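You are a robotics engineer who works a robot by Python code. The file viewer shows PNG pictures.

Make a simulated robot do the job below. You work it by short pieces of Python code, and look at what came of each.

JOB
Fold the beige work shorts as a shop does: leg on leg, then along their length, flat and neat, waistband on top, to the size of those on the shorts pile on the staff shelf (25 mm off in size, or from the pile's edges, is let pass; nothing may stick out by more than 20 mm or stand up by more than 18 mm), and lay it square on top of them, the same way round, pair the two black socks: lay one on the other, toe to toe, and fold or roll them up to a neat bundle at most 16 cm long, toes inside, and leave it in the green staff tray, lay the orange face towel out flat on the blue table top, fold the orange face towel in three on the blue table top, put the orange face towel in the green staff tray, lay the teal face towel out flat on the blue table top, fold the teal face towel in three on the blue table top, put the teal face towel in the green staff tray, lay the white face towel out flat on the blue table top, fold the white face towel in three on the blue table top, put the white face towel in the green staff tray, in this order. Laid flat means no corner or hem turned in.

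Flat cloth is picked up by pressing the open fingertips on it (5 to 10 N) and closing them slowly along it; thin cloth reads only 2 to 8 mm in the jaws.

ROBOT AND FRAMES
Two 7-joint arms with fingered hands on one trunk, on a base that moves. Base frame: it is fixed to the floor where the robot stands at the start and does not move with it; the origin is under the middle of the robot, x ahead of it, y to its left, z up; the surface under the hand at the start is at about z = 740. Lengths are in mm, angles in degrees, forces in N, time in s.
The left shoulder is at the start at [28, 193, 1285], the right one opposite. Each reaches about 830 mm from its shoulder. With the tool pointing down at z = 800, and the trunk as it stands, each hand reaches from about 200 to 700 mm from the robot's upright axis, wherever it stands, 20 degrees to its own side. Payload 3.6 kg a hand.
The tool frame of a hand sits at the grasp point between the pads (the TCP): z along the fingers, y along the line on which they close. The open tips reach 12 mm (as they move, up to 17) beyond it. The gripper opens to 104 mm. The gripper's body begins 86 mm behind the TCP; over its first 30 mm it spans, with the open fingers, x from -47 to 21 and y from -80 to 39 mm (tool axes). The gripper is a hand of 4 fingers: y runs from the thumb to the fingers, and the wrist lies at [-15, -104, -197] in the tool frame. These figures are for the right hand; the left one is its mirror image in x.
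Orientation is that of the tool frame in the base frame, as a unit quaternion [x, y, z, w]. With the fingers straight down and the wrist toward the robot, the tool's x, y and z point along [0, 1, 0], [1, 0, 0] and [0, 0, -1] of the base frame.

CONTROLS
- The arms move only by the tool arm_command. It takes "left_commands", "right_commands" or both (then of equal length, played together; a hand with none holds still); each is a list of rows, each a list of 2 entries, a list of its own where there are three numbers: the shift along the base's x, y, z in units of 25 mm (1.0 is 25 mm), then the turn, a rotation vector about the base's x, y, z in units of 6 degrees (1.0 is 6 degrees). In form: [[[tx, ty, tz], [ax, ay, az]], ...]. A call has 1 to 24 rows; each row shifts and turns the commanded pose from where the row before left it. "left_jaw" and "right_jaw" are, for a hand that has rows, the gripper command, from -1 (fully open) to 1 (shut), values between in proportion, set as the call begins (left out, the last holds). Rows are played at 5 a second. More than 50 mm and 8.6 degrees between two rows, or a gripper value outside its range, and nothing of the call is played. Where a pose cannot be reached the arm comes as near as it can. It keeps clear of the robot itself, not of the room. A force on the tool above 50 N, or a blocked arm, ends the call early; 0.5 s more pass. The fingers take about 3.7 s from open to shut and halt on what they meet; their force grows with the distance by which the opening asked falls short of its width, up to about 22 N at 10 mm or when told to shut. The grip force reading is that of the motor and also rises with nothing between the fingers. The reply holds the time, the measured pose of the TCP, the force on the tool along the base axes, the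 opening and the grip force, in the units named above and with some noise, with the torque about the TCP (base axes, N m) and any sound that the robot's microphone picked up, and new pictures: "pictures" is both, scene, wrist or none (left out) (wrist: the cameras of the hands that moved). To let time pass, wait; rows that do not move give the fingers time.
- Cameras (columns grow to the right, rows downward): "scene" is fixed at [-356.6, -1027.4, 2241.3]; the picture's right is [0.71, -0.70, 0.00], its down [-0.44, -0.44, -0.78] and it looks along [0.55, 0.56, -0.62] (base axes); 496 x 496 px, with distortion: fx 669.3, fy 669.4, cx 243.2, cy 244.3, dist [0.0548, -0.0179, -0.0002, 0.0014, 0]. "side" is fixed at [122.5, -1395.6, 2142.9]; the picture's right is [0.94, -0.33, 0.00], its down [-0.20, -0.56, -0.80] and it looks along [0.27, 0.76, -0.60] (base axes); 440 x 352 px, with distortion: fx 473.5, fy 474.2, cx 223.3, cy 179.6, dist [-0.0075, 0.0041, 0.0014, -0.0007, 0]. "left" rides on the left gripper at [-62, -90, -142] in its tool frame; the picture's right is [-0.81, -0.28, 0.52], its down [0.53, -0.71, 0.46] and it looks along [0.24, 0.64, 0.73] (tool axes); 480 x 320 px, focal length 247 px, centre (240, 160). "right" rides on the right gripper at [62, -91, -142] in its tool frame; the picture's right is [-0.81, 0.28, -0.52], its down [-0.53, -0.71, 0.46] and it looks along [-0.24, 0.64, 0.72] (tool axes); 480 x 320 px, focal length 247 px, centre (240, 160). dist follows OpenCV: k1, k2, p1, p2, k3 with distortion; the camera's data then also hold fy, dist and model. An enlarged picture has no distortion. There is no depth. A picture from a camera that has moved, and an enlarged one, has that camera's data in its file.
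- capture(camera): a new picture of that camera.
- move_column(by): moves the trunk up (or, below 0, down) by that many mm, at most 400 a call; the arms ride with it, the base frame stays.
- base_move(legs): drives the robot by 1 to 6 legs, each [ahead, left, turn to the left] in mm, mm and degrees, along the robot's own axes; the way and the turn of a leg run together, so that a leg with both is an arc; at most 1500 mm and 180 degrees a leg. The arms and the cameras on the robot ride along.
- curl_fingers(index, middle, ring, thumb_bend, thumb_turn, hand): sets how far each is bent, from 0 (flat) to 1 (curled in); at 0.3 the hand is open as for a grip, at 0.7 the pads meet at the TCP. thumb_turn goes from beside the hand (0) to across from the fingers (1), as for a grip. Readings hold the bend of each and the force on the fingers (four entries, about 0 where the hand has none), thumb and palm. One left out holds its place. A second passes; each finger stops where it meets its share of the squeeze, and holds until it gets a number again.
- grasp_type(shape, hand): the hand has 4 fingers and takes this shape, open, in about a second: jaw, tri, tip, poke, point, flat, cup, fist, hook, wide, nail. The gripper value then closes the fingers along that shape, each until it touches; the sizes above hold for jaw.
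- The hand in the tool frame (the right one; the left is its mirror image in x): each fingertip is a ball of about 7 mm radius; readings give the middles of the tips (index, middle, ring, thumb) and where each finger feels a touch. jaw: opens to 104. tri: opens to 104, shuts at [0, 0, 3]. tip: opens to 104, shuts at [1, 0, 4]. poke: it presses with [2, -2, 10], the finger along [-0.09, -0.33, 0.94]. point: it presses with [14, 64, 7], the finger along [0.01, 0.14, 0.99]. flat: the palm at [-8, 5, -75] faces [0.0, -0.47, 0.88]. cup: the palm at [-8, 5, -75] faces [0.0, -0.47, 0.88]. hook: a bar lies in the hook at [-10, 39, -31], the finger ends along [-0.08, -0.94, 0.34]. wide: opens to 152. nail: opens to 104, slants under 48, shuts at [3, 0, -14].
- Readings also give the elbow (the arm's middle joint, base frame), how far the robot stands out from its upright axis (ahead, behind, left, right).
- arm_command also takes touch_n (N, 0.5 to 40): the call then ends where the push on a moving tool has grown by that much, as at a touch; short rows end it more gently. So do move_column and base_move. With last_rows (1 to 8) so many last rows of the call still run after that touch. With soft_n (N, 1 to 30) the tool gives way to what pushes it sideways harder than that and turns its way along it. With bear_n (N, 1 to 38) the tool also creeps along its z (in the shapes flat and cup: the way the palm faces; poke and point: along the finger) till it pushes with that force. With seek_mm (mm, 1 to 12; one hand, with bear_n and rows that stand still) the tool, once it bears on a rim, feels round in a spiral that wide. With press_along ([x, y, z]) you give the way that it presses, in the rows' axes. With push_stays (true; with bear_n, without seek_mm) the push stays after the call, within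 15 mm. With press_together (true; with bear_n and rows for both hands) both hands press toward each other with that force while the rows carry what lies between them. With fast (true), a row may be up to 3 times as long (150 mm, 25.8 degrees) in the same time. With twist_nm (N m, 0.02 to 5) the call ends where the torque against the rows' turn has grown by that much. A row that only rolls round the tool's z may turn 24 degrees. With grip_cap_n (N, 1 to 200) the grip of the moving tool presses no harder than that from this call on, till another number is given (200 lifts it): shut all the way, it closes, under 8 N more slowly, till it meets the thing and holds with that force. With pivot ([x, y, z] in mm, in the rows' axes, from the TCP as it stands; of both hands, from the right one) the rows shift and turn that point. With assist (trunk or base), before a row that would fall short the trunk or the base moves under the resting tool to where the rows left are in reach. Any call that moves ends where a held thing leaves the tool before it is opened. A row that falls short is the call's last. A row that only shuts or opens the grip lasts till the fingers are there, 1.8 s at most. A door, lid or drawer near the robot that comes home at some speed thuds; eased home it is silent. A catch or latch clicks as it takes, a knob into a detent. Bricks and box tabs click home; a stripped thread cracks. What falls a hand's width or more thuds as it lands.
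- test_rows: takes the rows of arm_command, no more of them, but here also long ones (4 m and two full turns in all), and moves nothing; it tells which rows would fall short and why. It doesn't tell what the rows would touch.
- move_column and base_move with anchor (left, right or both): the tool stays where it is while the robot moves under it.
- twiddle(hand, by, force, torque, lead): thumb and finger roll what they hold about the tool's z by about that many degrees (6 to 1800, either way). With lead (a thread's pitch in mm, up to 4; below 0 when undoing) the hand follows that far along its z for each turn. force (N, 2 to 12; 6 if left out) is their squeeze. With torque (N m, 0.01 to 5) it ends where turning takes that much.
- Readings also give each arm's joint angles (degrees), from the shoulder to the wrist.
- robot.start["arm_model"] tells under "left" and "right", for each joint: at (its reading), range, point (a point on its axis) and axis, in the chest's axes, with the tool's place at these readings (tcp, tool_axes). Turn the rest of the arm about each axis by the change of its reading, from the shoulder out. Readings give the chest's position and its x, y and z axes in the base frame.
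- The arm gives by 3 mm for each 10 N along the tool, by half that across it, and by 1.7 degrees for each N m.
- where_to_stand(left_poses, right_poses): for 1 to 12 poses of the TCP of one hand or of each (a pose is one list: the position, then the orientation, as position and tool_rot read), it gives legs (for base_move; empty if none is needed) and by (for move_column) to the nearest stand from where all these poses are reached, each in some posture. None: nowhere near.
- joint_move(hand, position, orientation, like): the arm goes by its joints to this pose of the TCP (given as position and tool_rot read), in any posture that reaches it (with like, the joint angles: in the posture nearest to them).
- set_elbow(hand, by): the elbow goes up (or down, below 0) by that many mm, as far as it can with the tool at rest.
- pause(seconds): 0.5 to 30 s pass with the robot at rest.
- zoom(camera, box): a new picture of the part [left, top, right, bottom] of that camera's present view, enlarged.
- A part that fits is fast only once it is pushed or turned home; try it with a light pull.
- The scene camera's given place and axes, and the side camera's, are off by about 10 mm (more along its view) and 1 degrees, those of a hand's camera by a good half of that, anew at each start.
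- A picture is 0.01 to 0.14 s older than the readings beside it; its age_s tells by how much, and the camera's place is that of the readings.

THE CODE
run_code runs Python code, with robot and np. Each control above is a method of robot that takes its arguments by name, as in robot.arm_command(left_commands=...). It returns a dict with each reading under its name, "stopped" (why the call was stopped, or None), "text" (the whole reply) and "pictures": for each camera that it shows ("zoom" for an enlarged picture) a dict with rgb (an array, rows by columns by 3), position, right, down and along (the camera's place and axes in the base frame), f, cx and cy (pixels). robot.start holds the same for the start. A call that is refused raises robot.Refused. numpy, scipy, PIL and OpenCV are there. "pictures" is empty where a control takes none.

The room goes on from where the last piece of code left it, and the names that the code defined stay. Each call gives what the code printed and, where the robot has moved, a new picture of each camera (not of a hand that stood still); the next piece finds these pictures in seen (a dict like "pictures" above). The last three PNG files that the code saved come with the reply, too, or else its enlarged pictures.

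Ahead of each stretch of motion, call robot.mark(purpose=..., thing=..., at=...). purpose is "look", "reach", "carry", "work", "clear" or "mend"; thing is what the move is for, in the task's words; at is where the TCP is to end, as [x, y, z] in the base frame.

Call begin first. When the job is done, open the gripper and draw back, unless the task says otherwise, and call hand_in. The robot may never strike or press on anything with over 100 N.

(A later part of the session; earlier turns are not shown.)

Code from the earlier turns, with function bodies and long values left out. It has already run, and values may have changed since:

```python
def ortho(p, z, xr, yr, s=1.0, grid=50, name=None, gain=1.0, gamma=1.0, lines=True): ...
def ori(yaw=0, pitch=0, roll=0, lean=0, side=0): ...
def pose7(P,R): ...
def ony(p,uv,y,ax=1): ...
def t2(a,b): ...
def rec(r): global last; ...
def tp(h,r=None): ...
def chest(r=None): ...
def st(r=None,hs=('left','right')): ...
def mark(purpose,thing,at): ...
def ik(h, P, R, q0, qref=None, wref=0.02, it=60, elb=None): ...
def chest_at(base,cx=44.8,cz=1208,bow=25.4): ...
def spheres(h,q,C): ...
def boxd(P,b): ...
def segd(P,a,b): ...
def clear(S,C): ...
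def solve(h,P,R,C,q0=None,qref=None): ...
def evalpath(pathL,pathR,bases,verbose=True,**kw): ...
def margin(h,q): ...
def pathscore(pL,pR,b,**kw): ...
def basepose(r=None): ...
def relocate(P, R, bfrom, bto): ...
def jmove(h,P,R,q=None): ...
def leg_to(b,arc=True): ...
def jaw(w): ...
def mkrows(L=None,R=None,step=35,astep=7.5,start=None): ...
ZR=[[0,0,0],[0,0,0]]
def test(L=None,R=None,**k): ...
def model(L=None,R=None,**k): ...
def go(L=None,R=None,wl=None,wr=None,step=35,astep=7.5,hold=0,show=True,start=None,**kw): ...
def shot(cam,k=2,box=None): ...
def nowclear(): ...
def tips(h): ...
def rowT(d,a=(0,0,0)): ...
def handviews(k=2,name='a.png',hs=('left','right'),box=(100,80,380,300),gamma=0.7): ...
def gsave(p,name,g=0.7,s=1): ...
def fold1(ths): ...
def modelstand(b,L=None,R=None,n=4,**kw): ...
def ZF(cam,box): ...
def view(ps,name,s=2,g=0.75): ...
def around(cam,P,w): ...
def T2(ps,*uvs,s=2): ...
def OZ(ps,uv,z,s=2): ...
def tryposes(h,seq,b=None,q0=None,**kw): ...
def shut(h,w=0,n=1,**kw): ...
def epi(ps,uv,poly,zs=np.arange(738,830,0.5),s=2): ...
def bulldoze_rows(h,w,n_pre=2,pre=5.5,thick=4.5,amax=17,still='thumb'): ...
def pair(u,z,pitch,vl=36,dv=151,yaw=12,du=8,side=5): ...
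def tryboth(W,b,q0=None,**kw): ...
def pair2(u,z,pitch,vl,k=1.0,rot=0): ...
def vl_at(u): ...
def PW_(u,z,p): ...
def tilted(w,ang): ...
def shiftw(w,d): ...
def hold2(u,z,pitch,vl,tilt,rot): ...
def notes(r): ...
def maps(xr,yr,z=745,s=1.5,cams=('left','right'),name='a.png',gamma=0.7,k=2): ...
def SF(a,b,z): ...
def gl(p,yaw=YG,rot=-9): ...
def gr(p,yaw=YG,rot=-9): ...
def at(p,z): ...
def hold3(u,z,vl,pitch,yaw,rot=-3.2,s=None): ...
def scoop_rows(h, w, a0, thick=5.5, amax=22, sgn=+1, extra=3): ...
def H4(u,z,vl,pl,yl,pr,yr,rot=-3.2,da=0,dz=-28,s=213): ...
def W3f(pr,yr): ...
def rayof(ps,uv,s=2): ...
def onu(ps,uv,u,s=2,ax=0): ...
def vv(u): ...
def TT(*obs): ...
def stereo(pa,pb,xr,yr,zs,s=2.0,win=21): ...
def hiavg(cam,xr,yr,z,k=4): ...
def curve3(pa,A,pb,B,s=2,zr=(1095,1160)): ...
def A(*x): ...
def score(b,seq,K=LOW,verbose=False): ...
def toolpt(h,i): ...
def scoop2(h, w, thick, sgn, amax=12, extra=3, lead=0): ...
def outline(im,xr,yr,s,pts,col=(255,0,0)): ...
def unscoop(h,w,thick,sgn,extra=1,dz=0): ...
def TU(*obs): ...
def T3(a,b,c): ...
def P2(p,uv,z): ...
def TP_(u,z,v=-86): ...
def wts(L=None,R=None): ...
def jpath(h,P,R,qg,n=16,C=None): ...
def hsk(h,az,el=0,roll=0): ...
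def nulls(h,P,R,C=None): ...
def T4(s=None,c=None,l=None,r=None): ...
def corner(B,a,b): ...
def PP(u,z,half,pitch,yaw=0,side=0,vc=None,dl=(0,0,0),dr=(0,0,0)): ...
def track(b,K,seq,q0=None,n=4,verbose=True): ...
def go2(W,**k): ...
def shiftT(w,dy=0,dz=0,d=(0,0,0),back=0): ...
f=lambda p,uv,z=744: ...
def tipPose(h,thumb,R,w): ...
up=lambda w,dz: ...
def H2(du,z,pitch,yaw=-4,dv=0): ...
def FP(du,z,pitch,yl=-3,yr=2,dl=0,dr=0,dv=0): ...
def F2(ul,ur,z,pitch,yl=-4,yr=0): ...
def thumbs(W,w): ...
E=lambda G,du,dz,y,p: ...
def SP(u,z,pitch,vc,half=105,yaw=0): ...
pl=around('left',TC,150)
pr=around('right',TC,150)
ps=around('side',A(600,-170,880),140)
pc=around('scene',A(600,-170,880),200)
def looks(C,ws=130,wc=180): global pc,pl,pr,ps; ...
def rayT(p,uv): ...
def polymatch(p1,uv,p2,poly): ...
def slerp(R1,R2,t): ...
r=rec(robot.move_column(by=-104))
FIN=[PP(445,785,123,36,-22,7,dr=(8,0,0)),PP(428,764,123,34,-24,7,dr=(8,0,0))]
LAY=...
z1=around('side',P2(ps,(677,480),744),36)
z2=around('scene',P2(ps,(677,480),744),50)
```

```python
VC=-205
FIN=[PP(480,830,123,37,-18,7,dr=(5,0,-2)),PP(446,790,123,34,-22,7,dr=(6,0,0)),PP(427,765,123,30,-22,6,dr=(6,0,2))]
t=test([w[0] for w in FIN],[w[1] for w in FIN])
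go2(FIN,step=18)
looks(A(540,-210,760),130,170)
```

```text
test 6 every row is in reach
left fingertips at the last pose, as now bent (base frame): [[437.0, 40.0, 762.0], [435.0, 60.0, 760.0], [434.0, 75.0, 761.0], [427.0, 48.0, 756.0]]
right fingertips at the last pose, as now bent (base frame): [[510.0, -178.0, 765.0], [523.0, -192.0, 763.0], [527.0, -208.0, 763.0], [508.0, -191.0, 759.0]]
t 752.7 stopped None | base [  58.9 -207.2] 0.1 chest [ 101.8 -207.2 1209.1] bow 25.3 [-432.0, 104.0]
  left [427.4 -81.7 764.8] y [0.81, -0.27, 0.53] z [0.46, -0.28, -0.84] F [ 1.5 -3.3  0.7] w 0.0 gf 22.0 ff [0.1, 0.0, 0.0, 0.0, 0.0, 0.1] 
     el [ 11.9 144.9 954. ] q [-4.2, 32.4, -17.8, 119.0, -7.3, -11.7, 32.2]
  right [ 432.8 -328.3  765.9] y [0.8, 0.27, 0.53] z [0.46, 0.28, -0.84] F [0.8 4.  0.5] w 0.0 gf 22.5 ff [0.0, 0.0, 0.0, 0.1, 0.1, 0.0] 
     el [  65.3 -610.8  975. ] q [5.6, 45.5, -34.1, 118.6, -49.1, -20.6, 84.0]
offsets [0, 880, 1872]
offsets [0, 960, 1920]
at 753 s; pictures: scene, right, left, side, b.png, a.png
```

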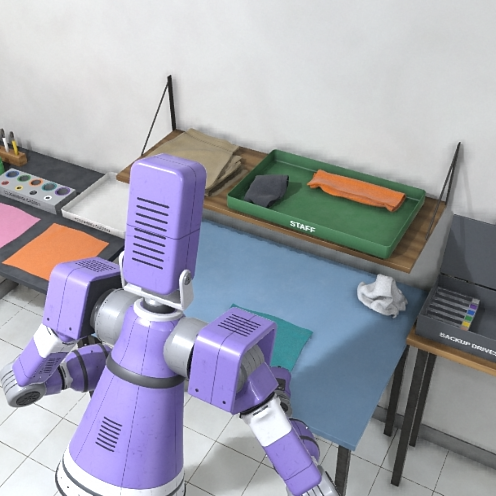

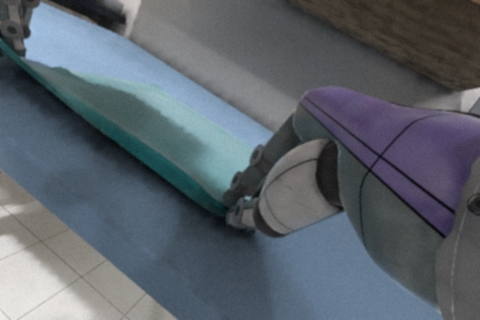

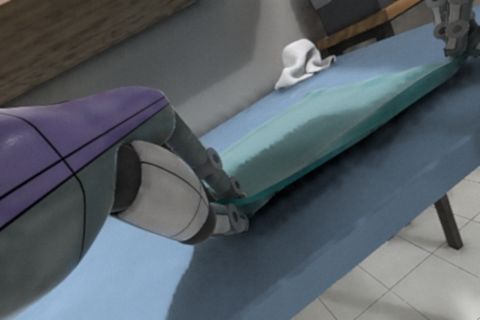

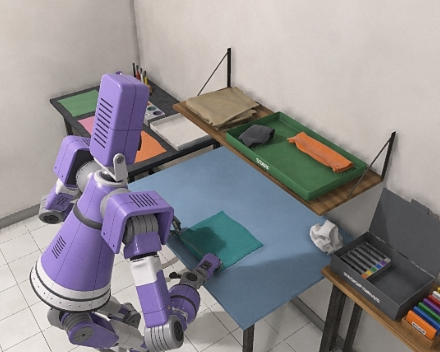

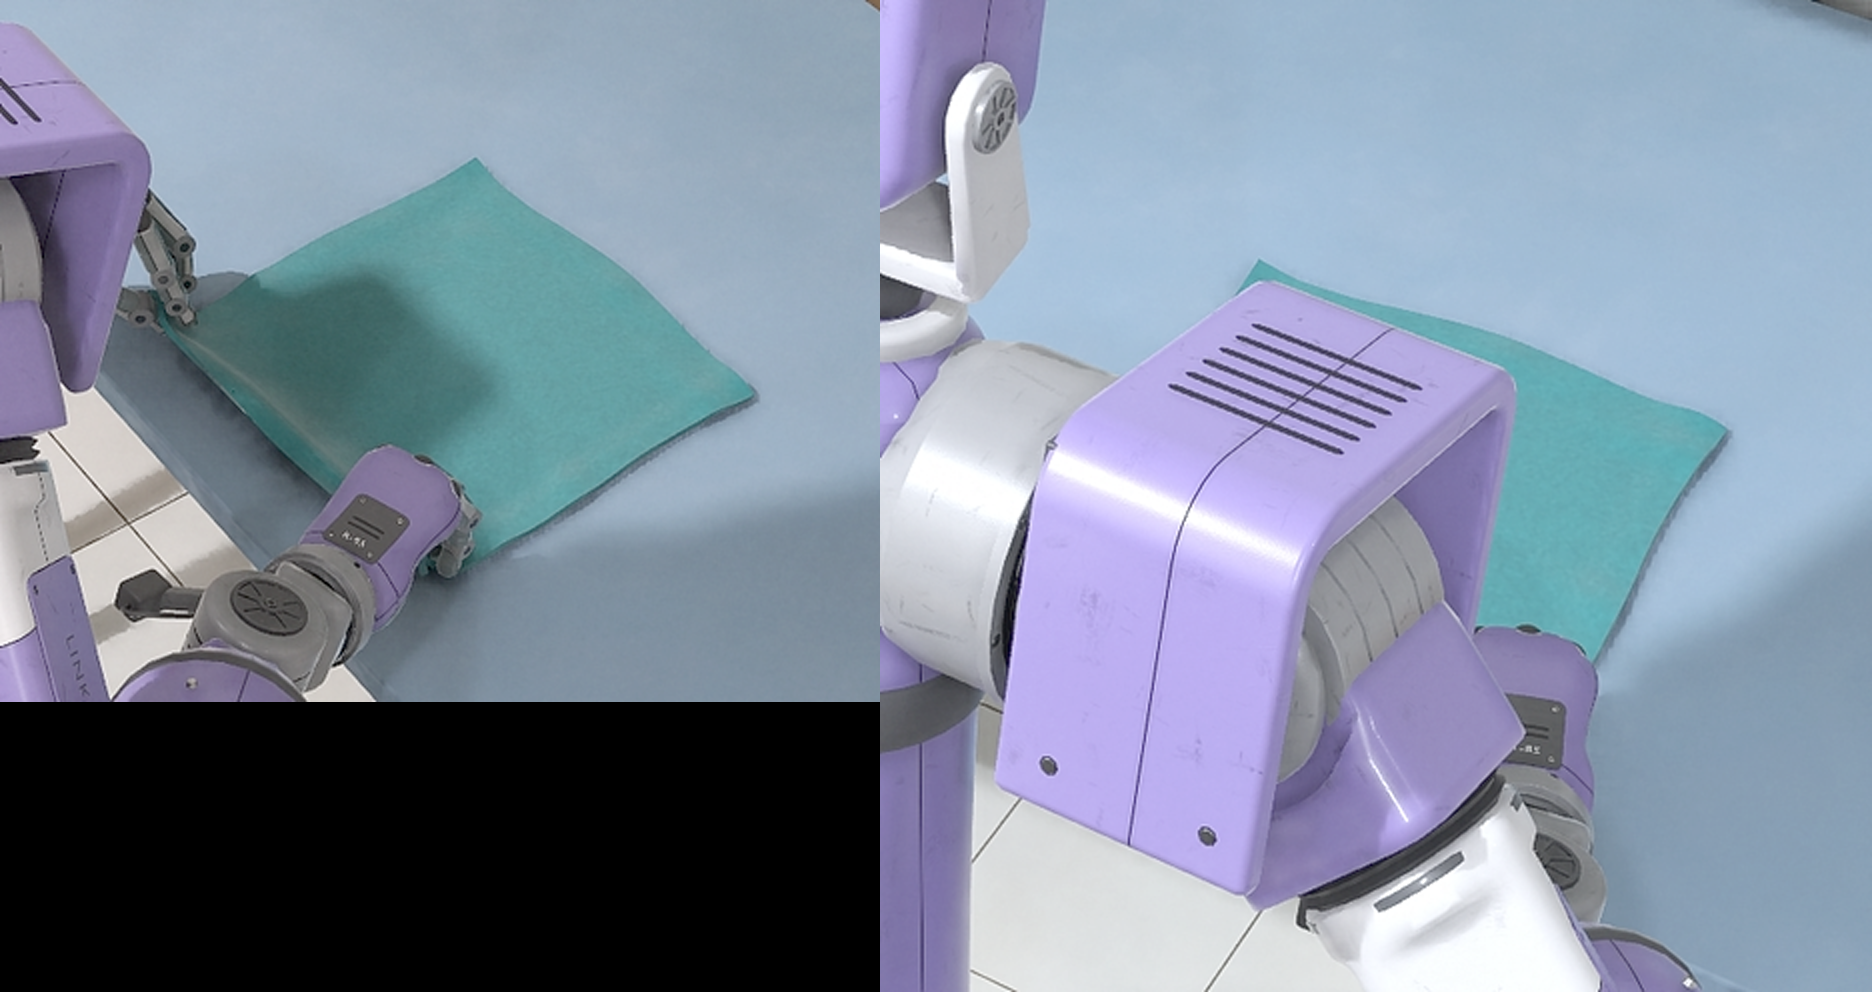

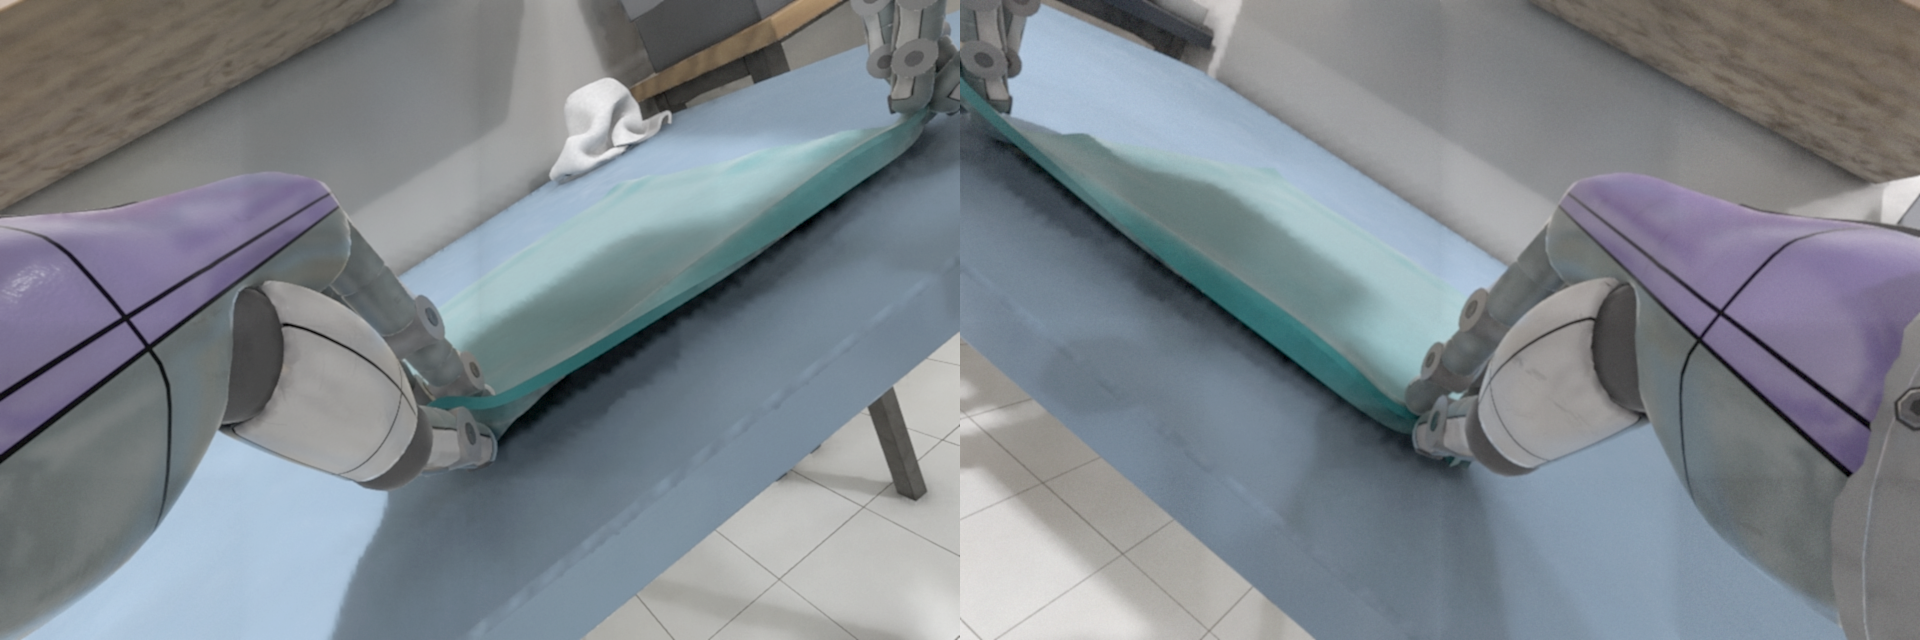

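```python
cur=(tp('left'),tp('right'))
W1=(shiftT(cur,dy=10)[0],shiftT(cur,dy=5)[1])
W2=shiftT(W1,back=30,d=(0,0,3))
W3=((A(418,-84,795),ori(-8,pitch=14)),(A(418,-324,795),ori(8,pitch=14)))
t=test([W1[0],W2[0],W3[0]],[W1[1],W2[1],W3[1]])
mark('clear','teal face towel',W3[0][0])
go2([W1],wl=24,wr=24,step=3,hold=1,show=False)
go2([W2,W3],wl=34,wr=34,step=12,astep=6)
r=rec(robot.pause(seconds=1.5))
looks(A(540,-210,760),130,170)
```

```text
test 5 every row is in reach
left fingertips at the last pose, as now bent (base frame): [[429.0, 37.0, 790.0], [422.0, 56.0, 790.0], [419.0, 70.0, 794.0], [416.0, 42.0, 788.0]]
right fingertips at the last pose, as now bent (base frame): [[497.0, -179.0, 791.0], [505.0, -196.0, 791.0], [506.0, -212.0, 795.0], [490.0, -192.0, 790.0]]
t 755.8 stopped None | base [  58.9 -207.2] 0.1 chest [ 101.8 -207.1 1209.4] bow 25.3 [-432.0, 104.0]
  left [417.8 -83.8 795. ] y [0.96, -0.13, 0.24] z [0.24, -0.04, -0.97] F [-0.   0.3 -0.1] w 34.6 gf 0.0 ff [0.0, 0.0, 0.0, 0.0, 0.1, 0.0] 
     el [ 26.9 101.6 925. ] q [1.3, 23.8, -21.7, 134.6, -11.4, -56.6, 29.1]
  right [ 417.3 -324.1  795. ] y [0.96, 0.13, 0.24] z [0.24, 0.03, -0.97] F [0.6 0.  0.5] w 34.0 gf 0.2 ff [0.0, 0.1, 0.1, 0.0, 0.0, 0.0] 
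     el [ 116.7 -603.5  962. ] q [19.7, 44.4, -46.7, 134.5, -18.2, -65.4, 60.0]
offsets [0, 880, 1872]
offsets [0, 960, 1920]
at 757 s; pictures: scene, right, left, side, b.png, a.png
```

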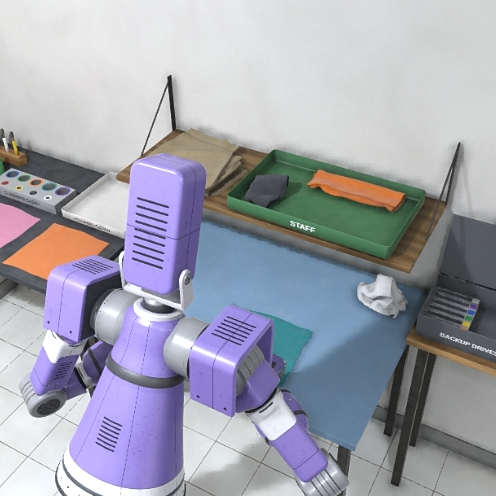

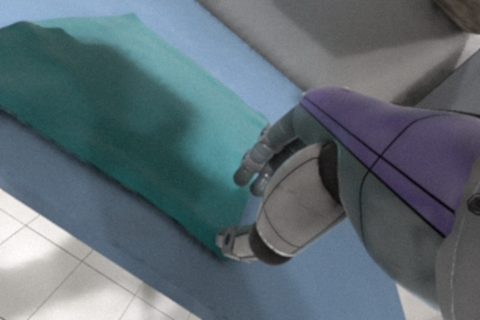

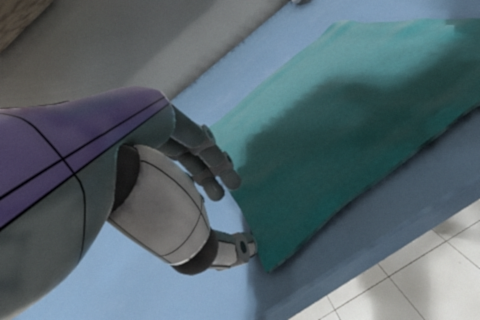

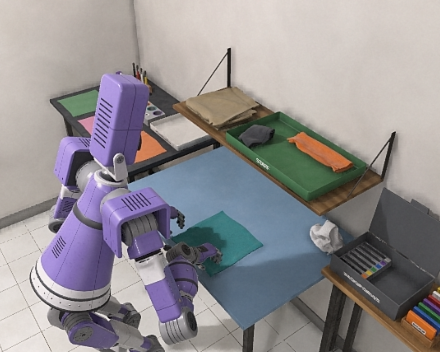

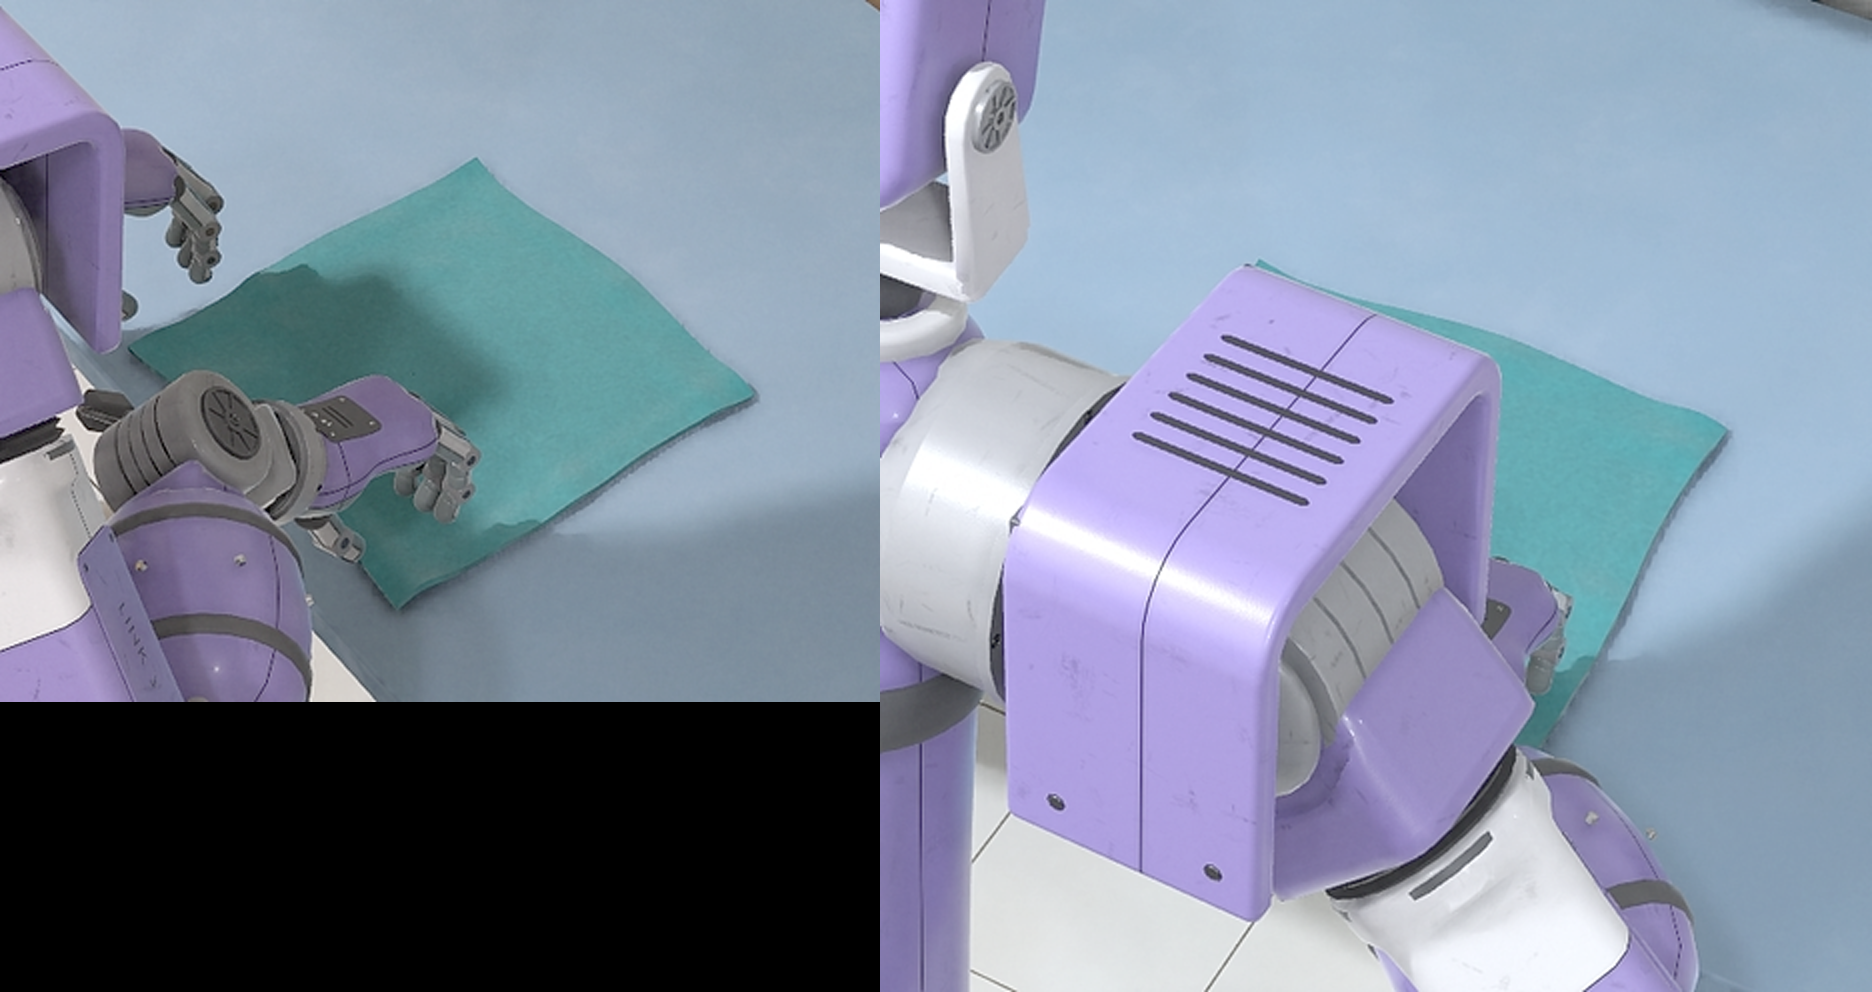

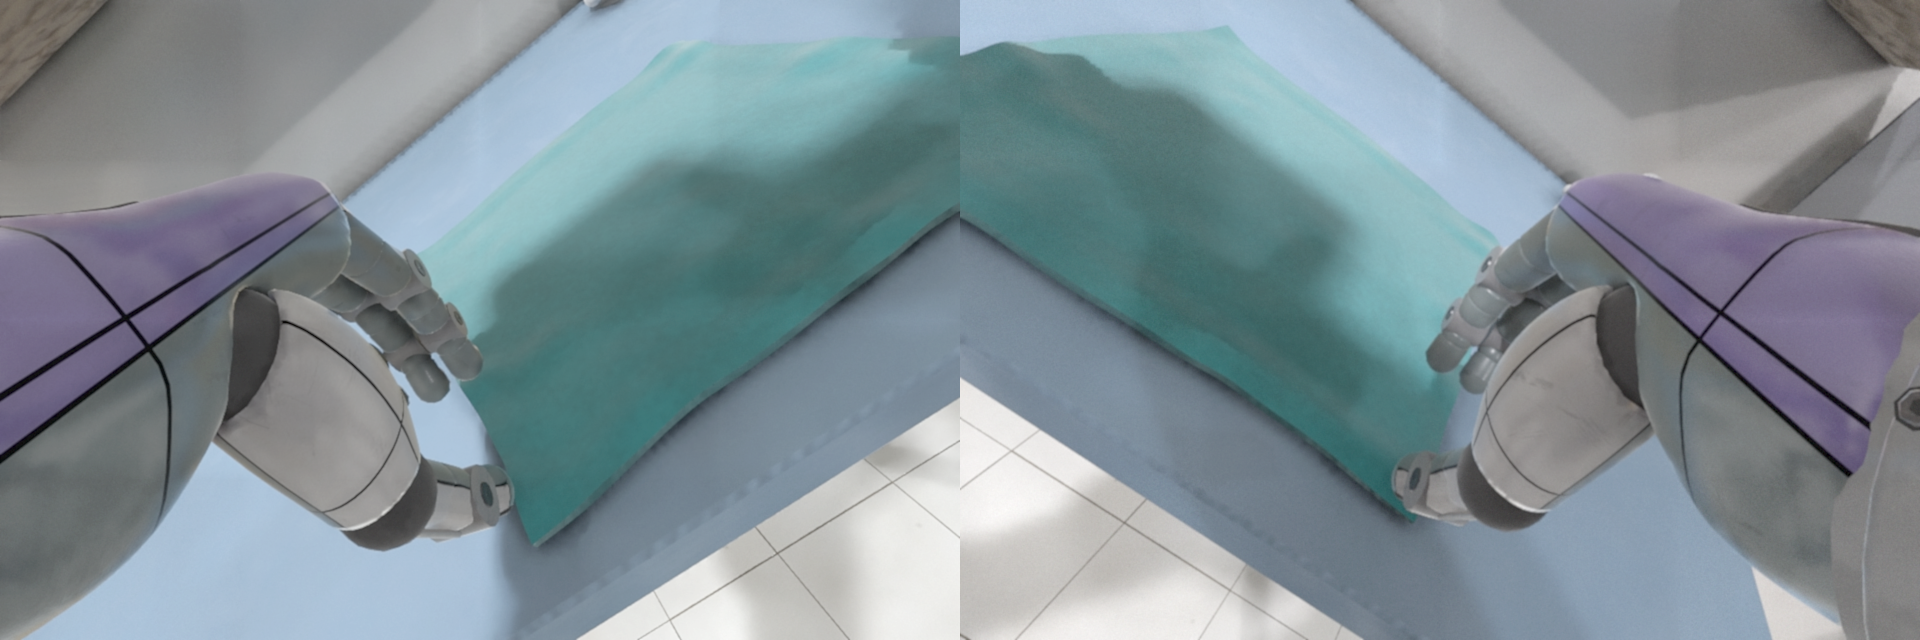

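```python
print([P2(ps,uv,744).tolist() for uv in [(128,349),(398,606),(755,395),(476,157)]])
print('L',f(pl,(535,543)),f(pl,(600,490)),f(pl,(700,402)),f(pl,(950,208)),f(pl,(475,410)),'R',f(pr,(452,520)),f(pr,(385,470)),f(pr,(265,375)),f(pr,(5,213)),f(pr,(493,400)))
pa=shot('side',2); ortho(pa,744,(370,720),(-380,-30),2.2,20,'a.png')
```

```text
[[395.0, -75.0, 744.0], [408.0, -348.0, 744.0], [683.0, -341.0, 744.0], [679.0, -57.0, 744.0]]
L [401.  -70.9 744. ] [ 404.1 -102.6  744. ] [ 410.9 -152.2  744. ] [ 418.3 -263.9  744. ] [482.4 -66.6 744. ] R [ 406.6 -344.2  744. ] [ 407.7 -310.2  744. ] [ 411.7 -250.8  744. ] [ 404.5 -148.7  744. ] [ 481.  -343.1  744. ]
at 757 s; pictures: a.png
```

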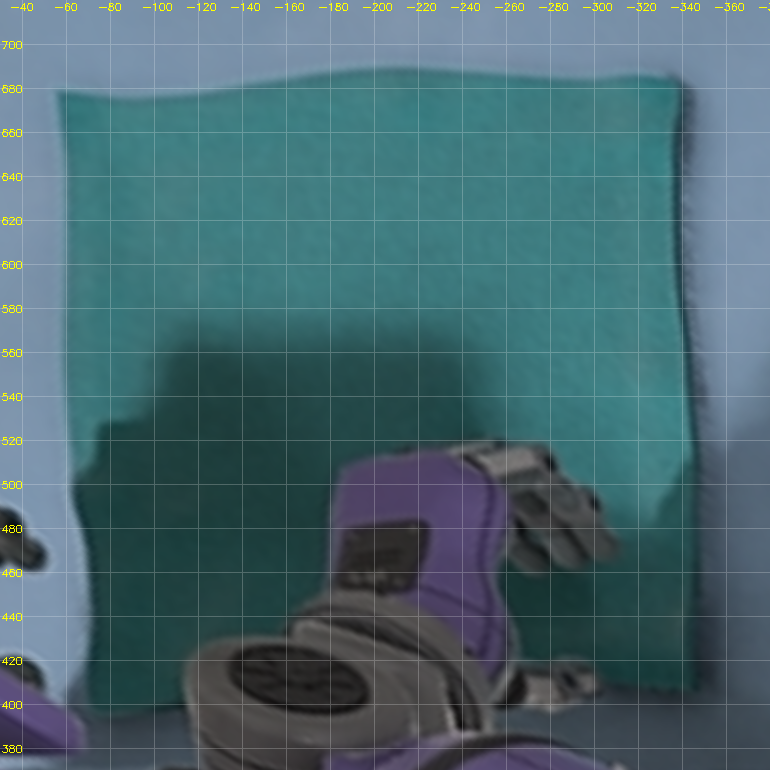

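```python
GL=tipPose('left',(385.5,-95,748.5),ori(2,pitch=2.5),34); GR=tipPose('right',(396.5,-321,748.5),ori(2,pitch=2.5),34)
mark('reach','teal face towel',GL[0])
t=test([up(GL,5),GL],[up(GR,5),GR])
go2([(up(GL,5),up(GR,5))],step=16,show=False)
r=rec(robot.arm_command(left_commands=[ZR]*5,right_commands=[ZR]*5,bear_n=5,press_along=[0,0,-1])); print(notes(r)); st(); print(tips('left').round(1),tips('right').round(1))
zl=around('left',tp('left')[0],220); zr=around('right',tp('right')[0],220)
view([zl,zr],'a.png',2,0.6)
```

```text
test 3 every row is in reach
left fingertips at the last pose, as now bent (base frame): [[444.0, 32.0, 749.0], [439.0, 48.0, 749.0], [433.0, 64.0, 753.0], [396.0, 22.0, 748.0]]
right fingertips at the last pose, as now bent (base frame): [[517.0, -169.0, 749.0], [523.0, -185.0, 749.0], [529.0, -201.0, 753.0], [473.0, -191.0, 748.0]]
['left_touch: [-, -, -, [-5.3, -27.8, 12.5]]', 'right_touch: [-, -, -, [4.5, -28.2, 12.3]]']
t 759.4 stopped None | base [  58.9 -207.2] 0.1 chest [ 101.1 -207.2 1209.5] bow 25.2 [-432.0, 104.0]
  left [410.1 -94.7 753.1] y [1.0, 0.03, 0.05] z [0.05, -0.0, -1.0] F [-0.3  0.6  5.6] w 35.1 gf 0.0 ff [0.0, 0.0, 0.0, 0.0, 2.8, 0.1] 
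     el [ 42.1  48.8 904. ] q [5.6, 13.8, -23.4, 127.5, -15.3, -69.2, 30.9]
  right [ 421.3 -320.2  752.5] y [1.0, 0.04, 0.04] z [0.04, 0.0, -1.0] F [ 0.1 -0.7  5.6] w 34.6 gf 0.1 ff [0.1, 0.0, 0.1, 0.0, 2.5, 0.0] 
     el [ 136.7 -572.   940. ] q [24.7, 37.4, -46.5, 126.2, -8.0, -72.9, 56.9]
[[ 434.2 -100.6  750.2]
 [ 434.   -83.3  750.5]
 [ 432.9  -66.1  753.9]
 [ 384.7  -95.6  749.1]] [[ 445.3 -313.   750.3]
 [ 446.2 -330.4  749.6]
 [ 448.8 -346.8  753.7]
 [ 396.2 -321.6  748.4]]
offsets [0, 960, 1920]
at 759 s; pictures: scene, right, left, side, a.png
```

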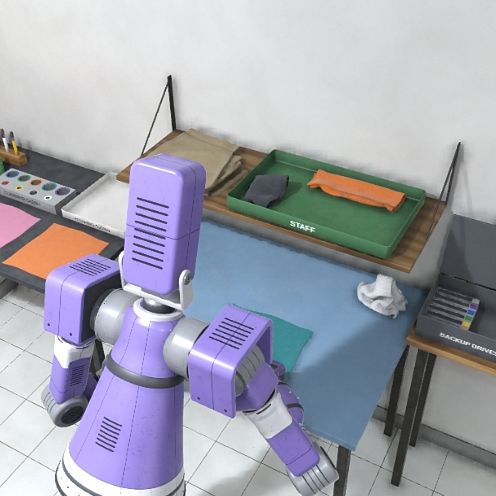

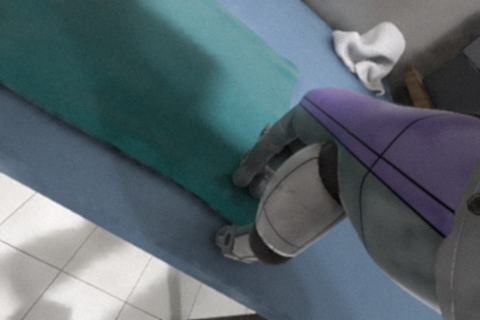

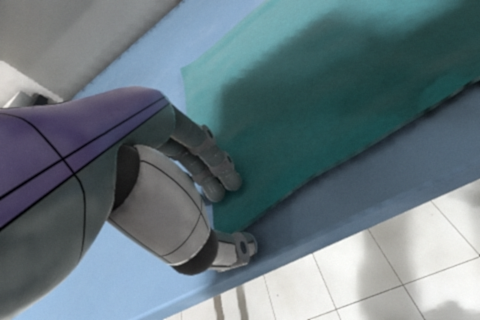

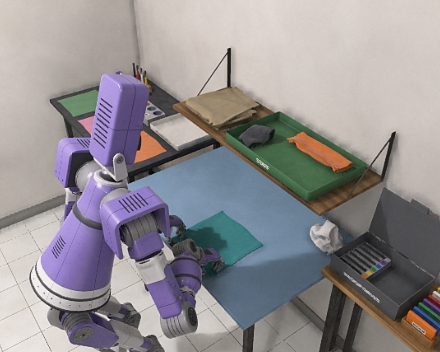

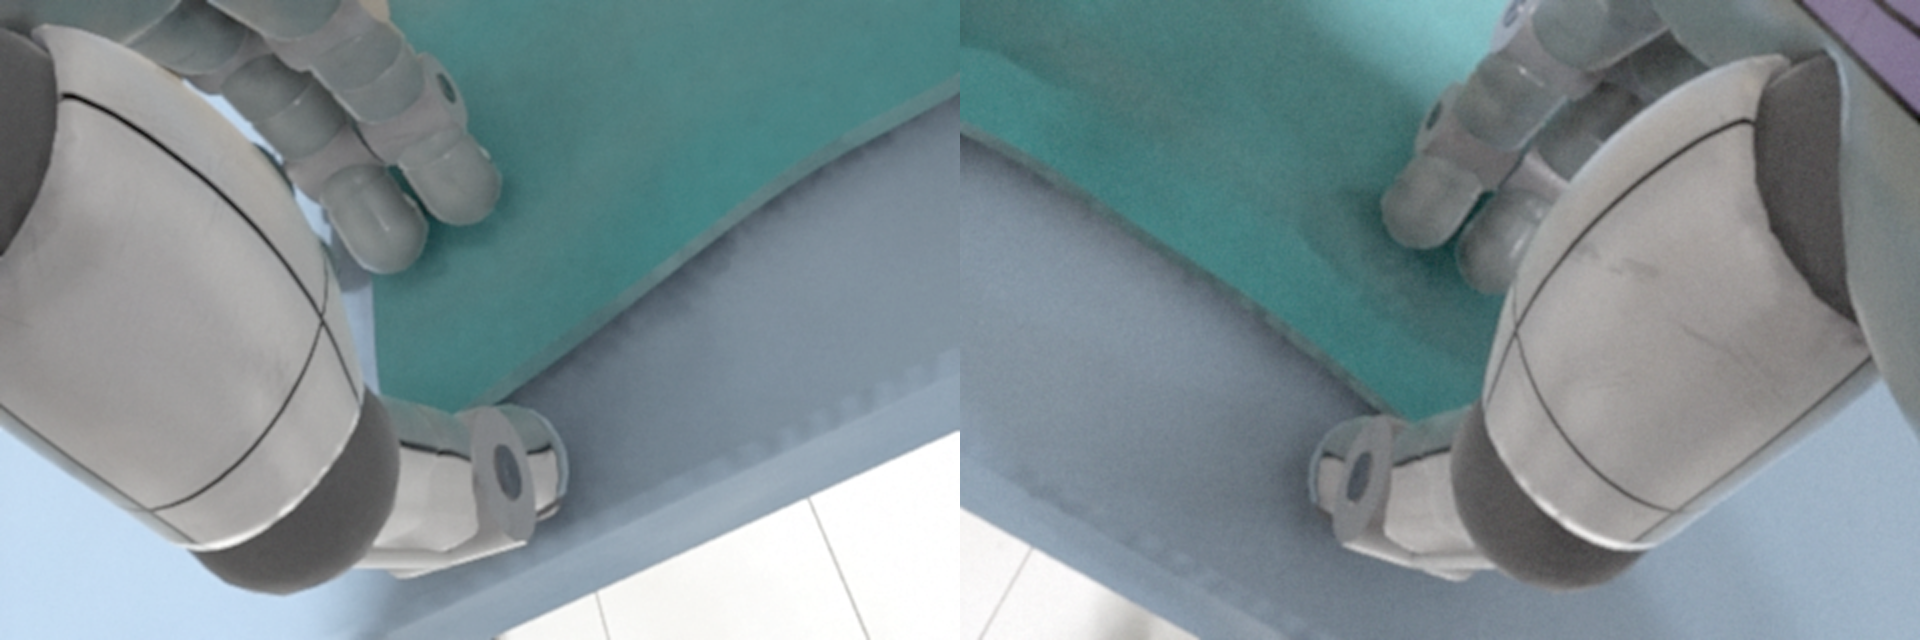

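```python
r=rec(robot.arm_command(left_commands=scoop2('left',34,1.8,1,amax=7.5),right_commands=scoop2('right',34,1.8,1,amax=7.5),left_jaw=1,right_jaw=1,bear_n=5,press_along=[0,0,-1]))
print(notes(r)); print(tips('left').round(1),tips('right').round(1))
L0=tp('left')[0]*A(1,1,0); R0_=tp('right')[0]*A(1,1,0); print(L0,R0_)
def F1(du,z,pitch,dv=0): return ((L0+A(du,dv,z),ori(2,pitch=pitch)),(R0_+A(du,dv,z),ori(2,pitch=pitch)))
zl=around('left',tp('left')[0],200); zr=around('right',tp('right')[0],200)
view([zl,zr],'b.png',2,0.6)
mark('work','teal face towel',L0+A(120,7,765))
go2([F1(6,768,7),F1(24,787,2,1)],step=14)
pl=shot('left',2);pr=shot('right',2); view([pl,pr],'a.png',1,0.65)
```

```text
['left_touch: [-, -, -, [-4.2, -14.8, 13.1]]']
[[ 430.9 -102.3  750.8]
 [ 430.4  -83.6  751.3]
 [ 425.8  -66.6  754.5]
 [ 417.2  -94.9  748.6]] [[ 441.9 -313.1  751. ]
 [ 442.1 -330.7  751.7]
 [ 439.5 -347.8  755. ]
 [ 429.3 -320.1  749.1]]
[427.2 -94.7   0. ] [ 438.3 -319.     0. ]
offsets [0, 960, 1920]
t 763.2 stopped None | base [  58.9 -207.2] 0.1 chest [ 101.9 -207.2 1209.4] bow 25.3 [-432.0, 104.0]
  left [450.9 -93.2 785.6] y [1.0, 0.04, 0.03] z [0.03, 0.0, -1.0] F [-0.1 -0.3 -0.4] w 0.0 gf 21.6 ff [0.0, 0.1, 0.0, 0.0, 0.0, 0.0] 
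     el [ 89.8  37.4 893. ] q [14.7, 11.5, -21.6, 127.4, -10.7, -78.2, 26.8]
  right [ 461.7 -318.4  785.3] y [1.0, 0.03, 0.03] z [0.03, -0.0, -1.0] F [-0.1  0.1  0.1] w 0.0 gf 22.1 ff [0.0, 0.0, 0.0, 0.0, 0.0, 0.0] 
     el [ 173.8 -560.3  937. ] q [32.3, 34.5, -43.6, 125.6, -0.1, -79.3, 51.6]
offsets [0, 960, 1920]
at 763 s; pictures: scene, right, left, side, b.png, a.png
```

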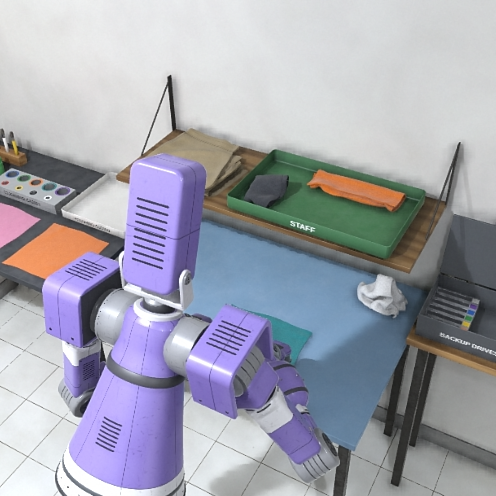

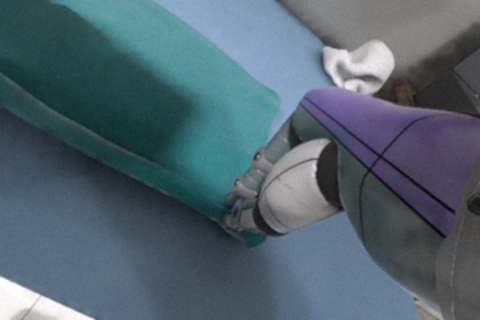

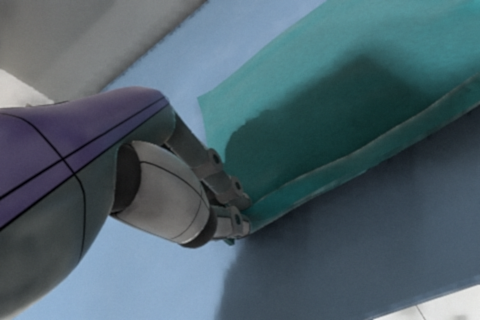

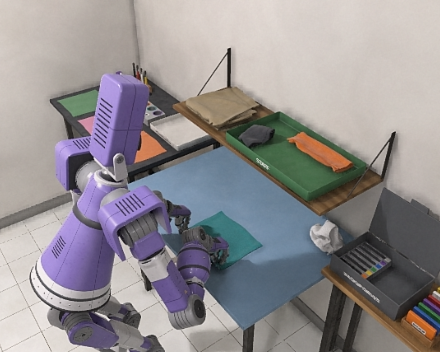

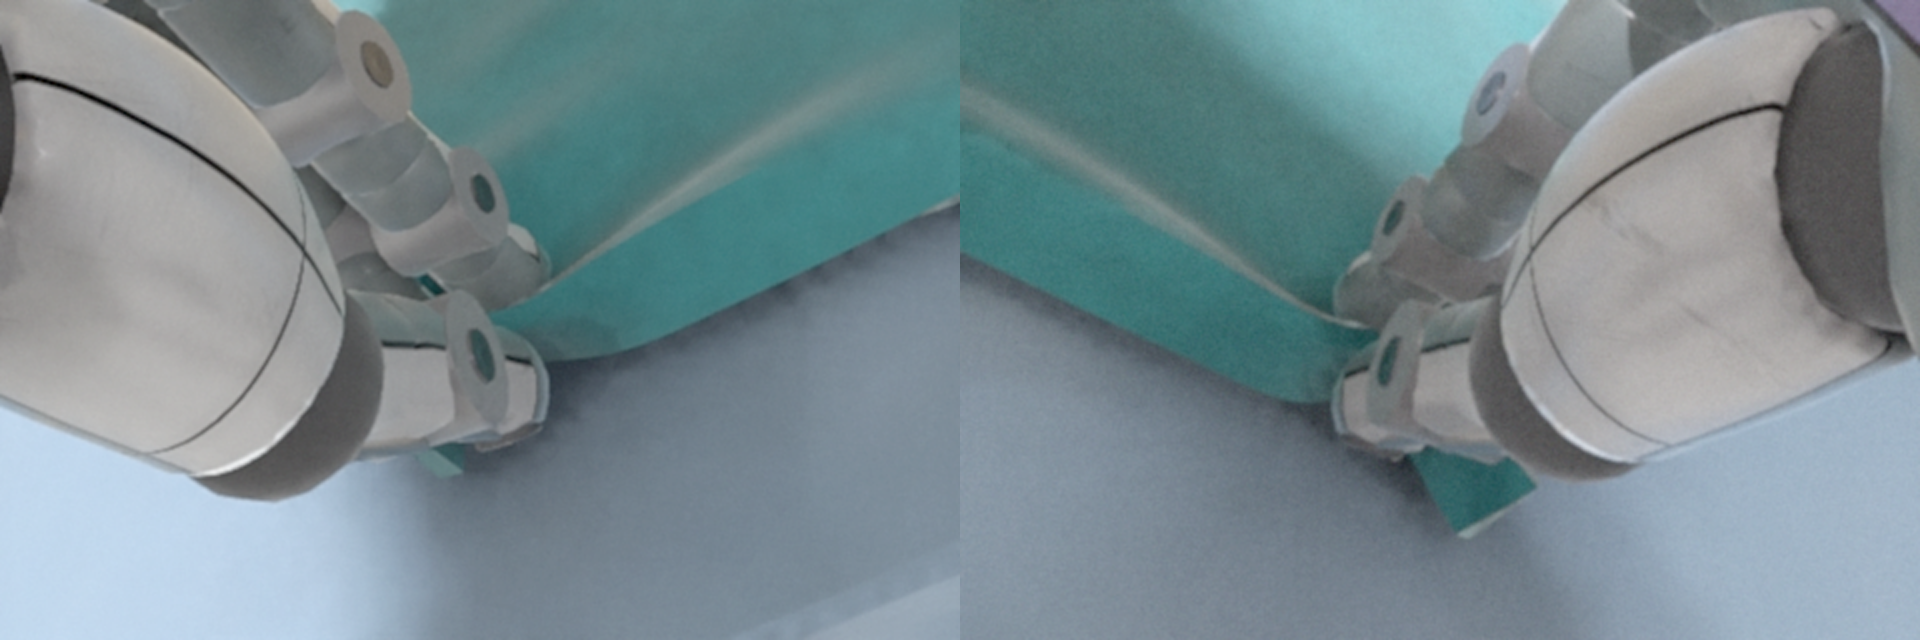

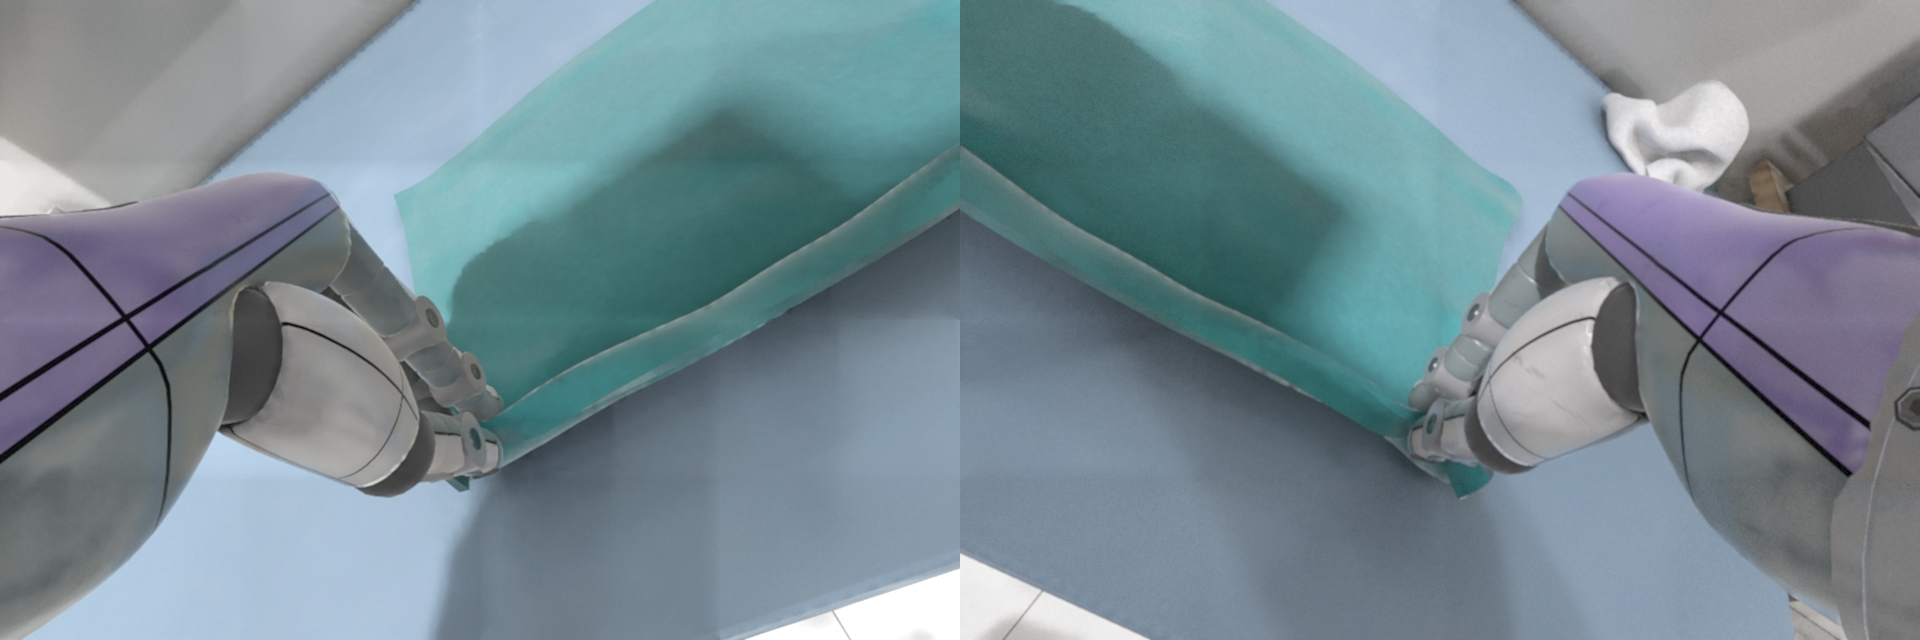

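```python
W=[F1(52,798,-10,3),F1(86,791,-26,5),F1(120,766,-42,7)]
t=test([w[0] for w in W],[w[1] for w in W])
if 'every row' in t['text']:
    go2(W,step=16)
    looks(A(560,-210,760),120,170)
```

```text
test 6 every row is in reach
left fingertips at the last pose, as now bent (base frame): [[551.0, 70.0, 761.0], [545.0, 87.0, 761.0], [540.0, 103.0, 766.0], [538.0, 73.0, 770.0]]
right fingertips at the last pose, as now bent (base frame): [[623.0, -129.0, 761.0], [629.0, -146.0, 761.0], [634.0, -161.0, 766.0], [617.0, -139.0, 769.0]]
t 765.2 stopped None | base [  58.9 -207.1] 0.1 chest [ 102.2 -207.  1208.6] bow 25.4 [-432.0, 104.0]
  left [547.9 -86.9 765.2] y [0.74, 0.02, -0.67] z [-0.67, -0.02, -0.74] F [-0.2 -1.6 -1.4] w 0.0 gf 21.9 ff [0.0, 0.0, 0.1, 0.0, 0.0, 0.0] 
     el [331.4  30.4 973. ] q [63.7, 11.1, -31.0, 67.0, 29.1, -101.6, 25.0]
  right [ 558.4 -311.2  766.1] y [0.74, 0.03, -0.67] z [-0.67, -0.02, -0.74] F [-0.7 -0.9 -2. ] w 0.0 gf 22.0 ff [0.0, 0.0, 0.0, 0.1, 0.0, 0.1] 
     el [ 350.2 -444.8  992. ] q [69.2, 11.7, -40.2, 61.8, 36.6, -97.4, 25.8]
offsets [0, 880, 1872]
offsets [0, 960, 1920]
at 765 s; pictures: scene, right, left, side, b.png, a.png
```

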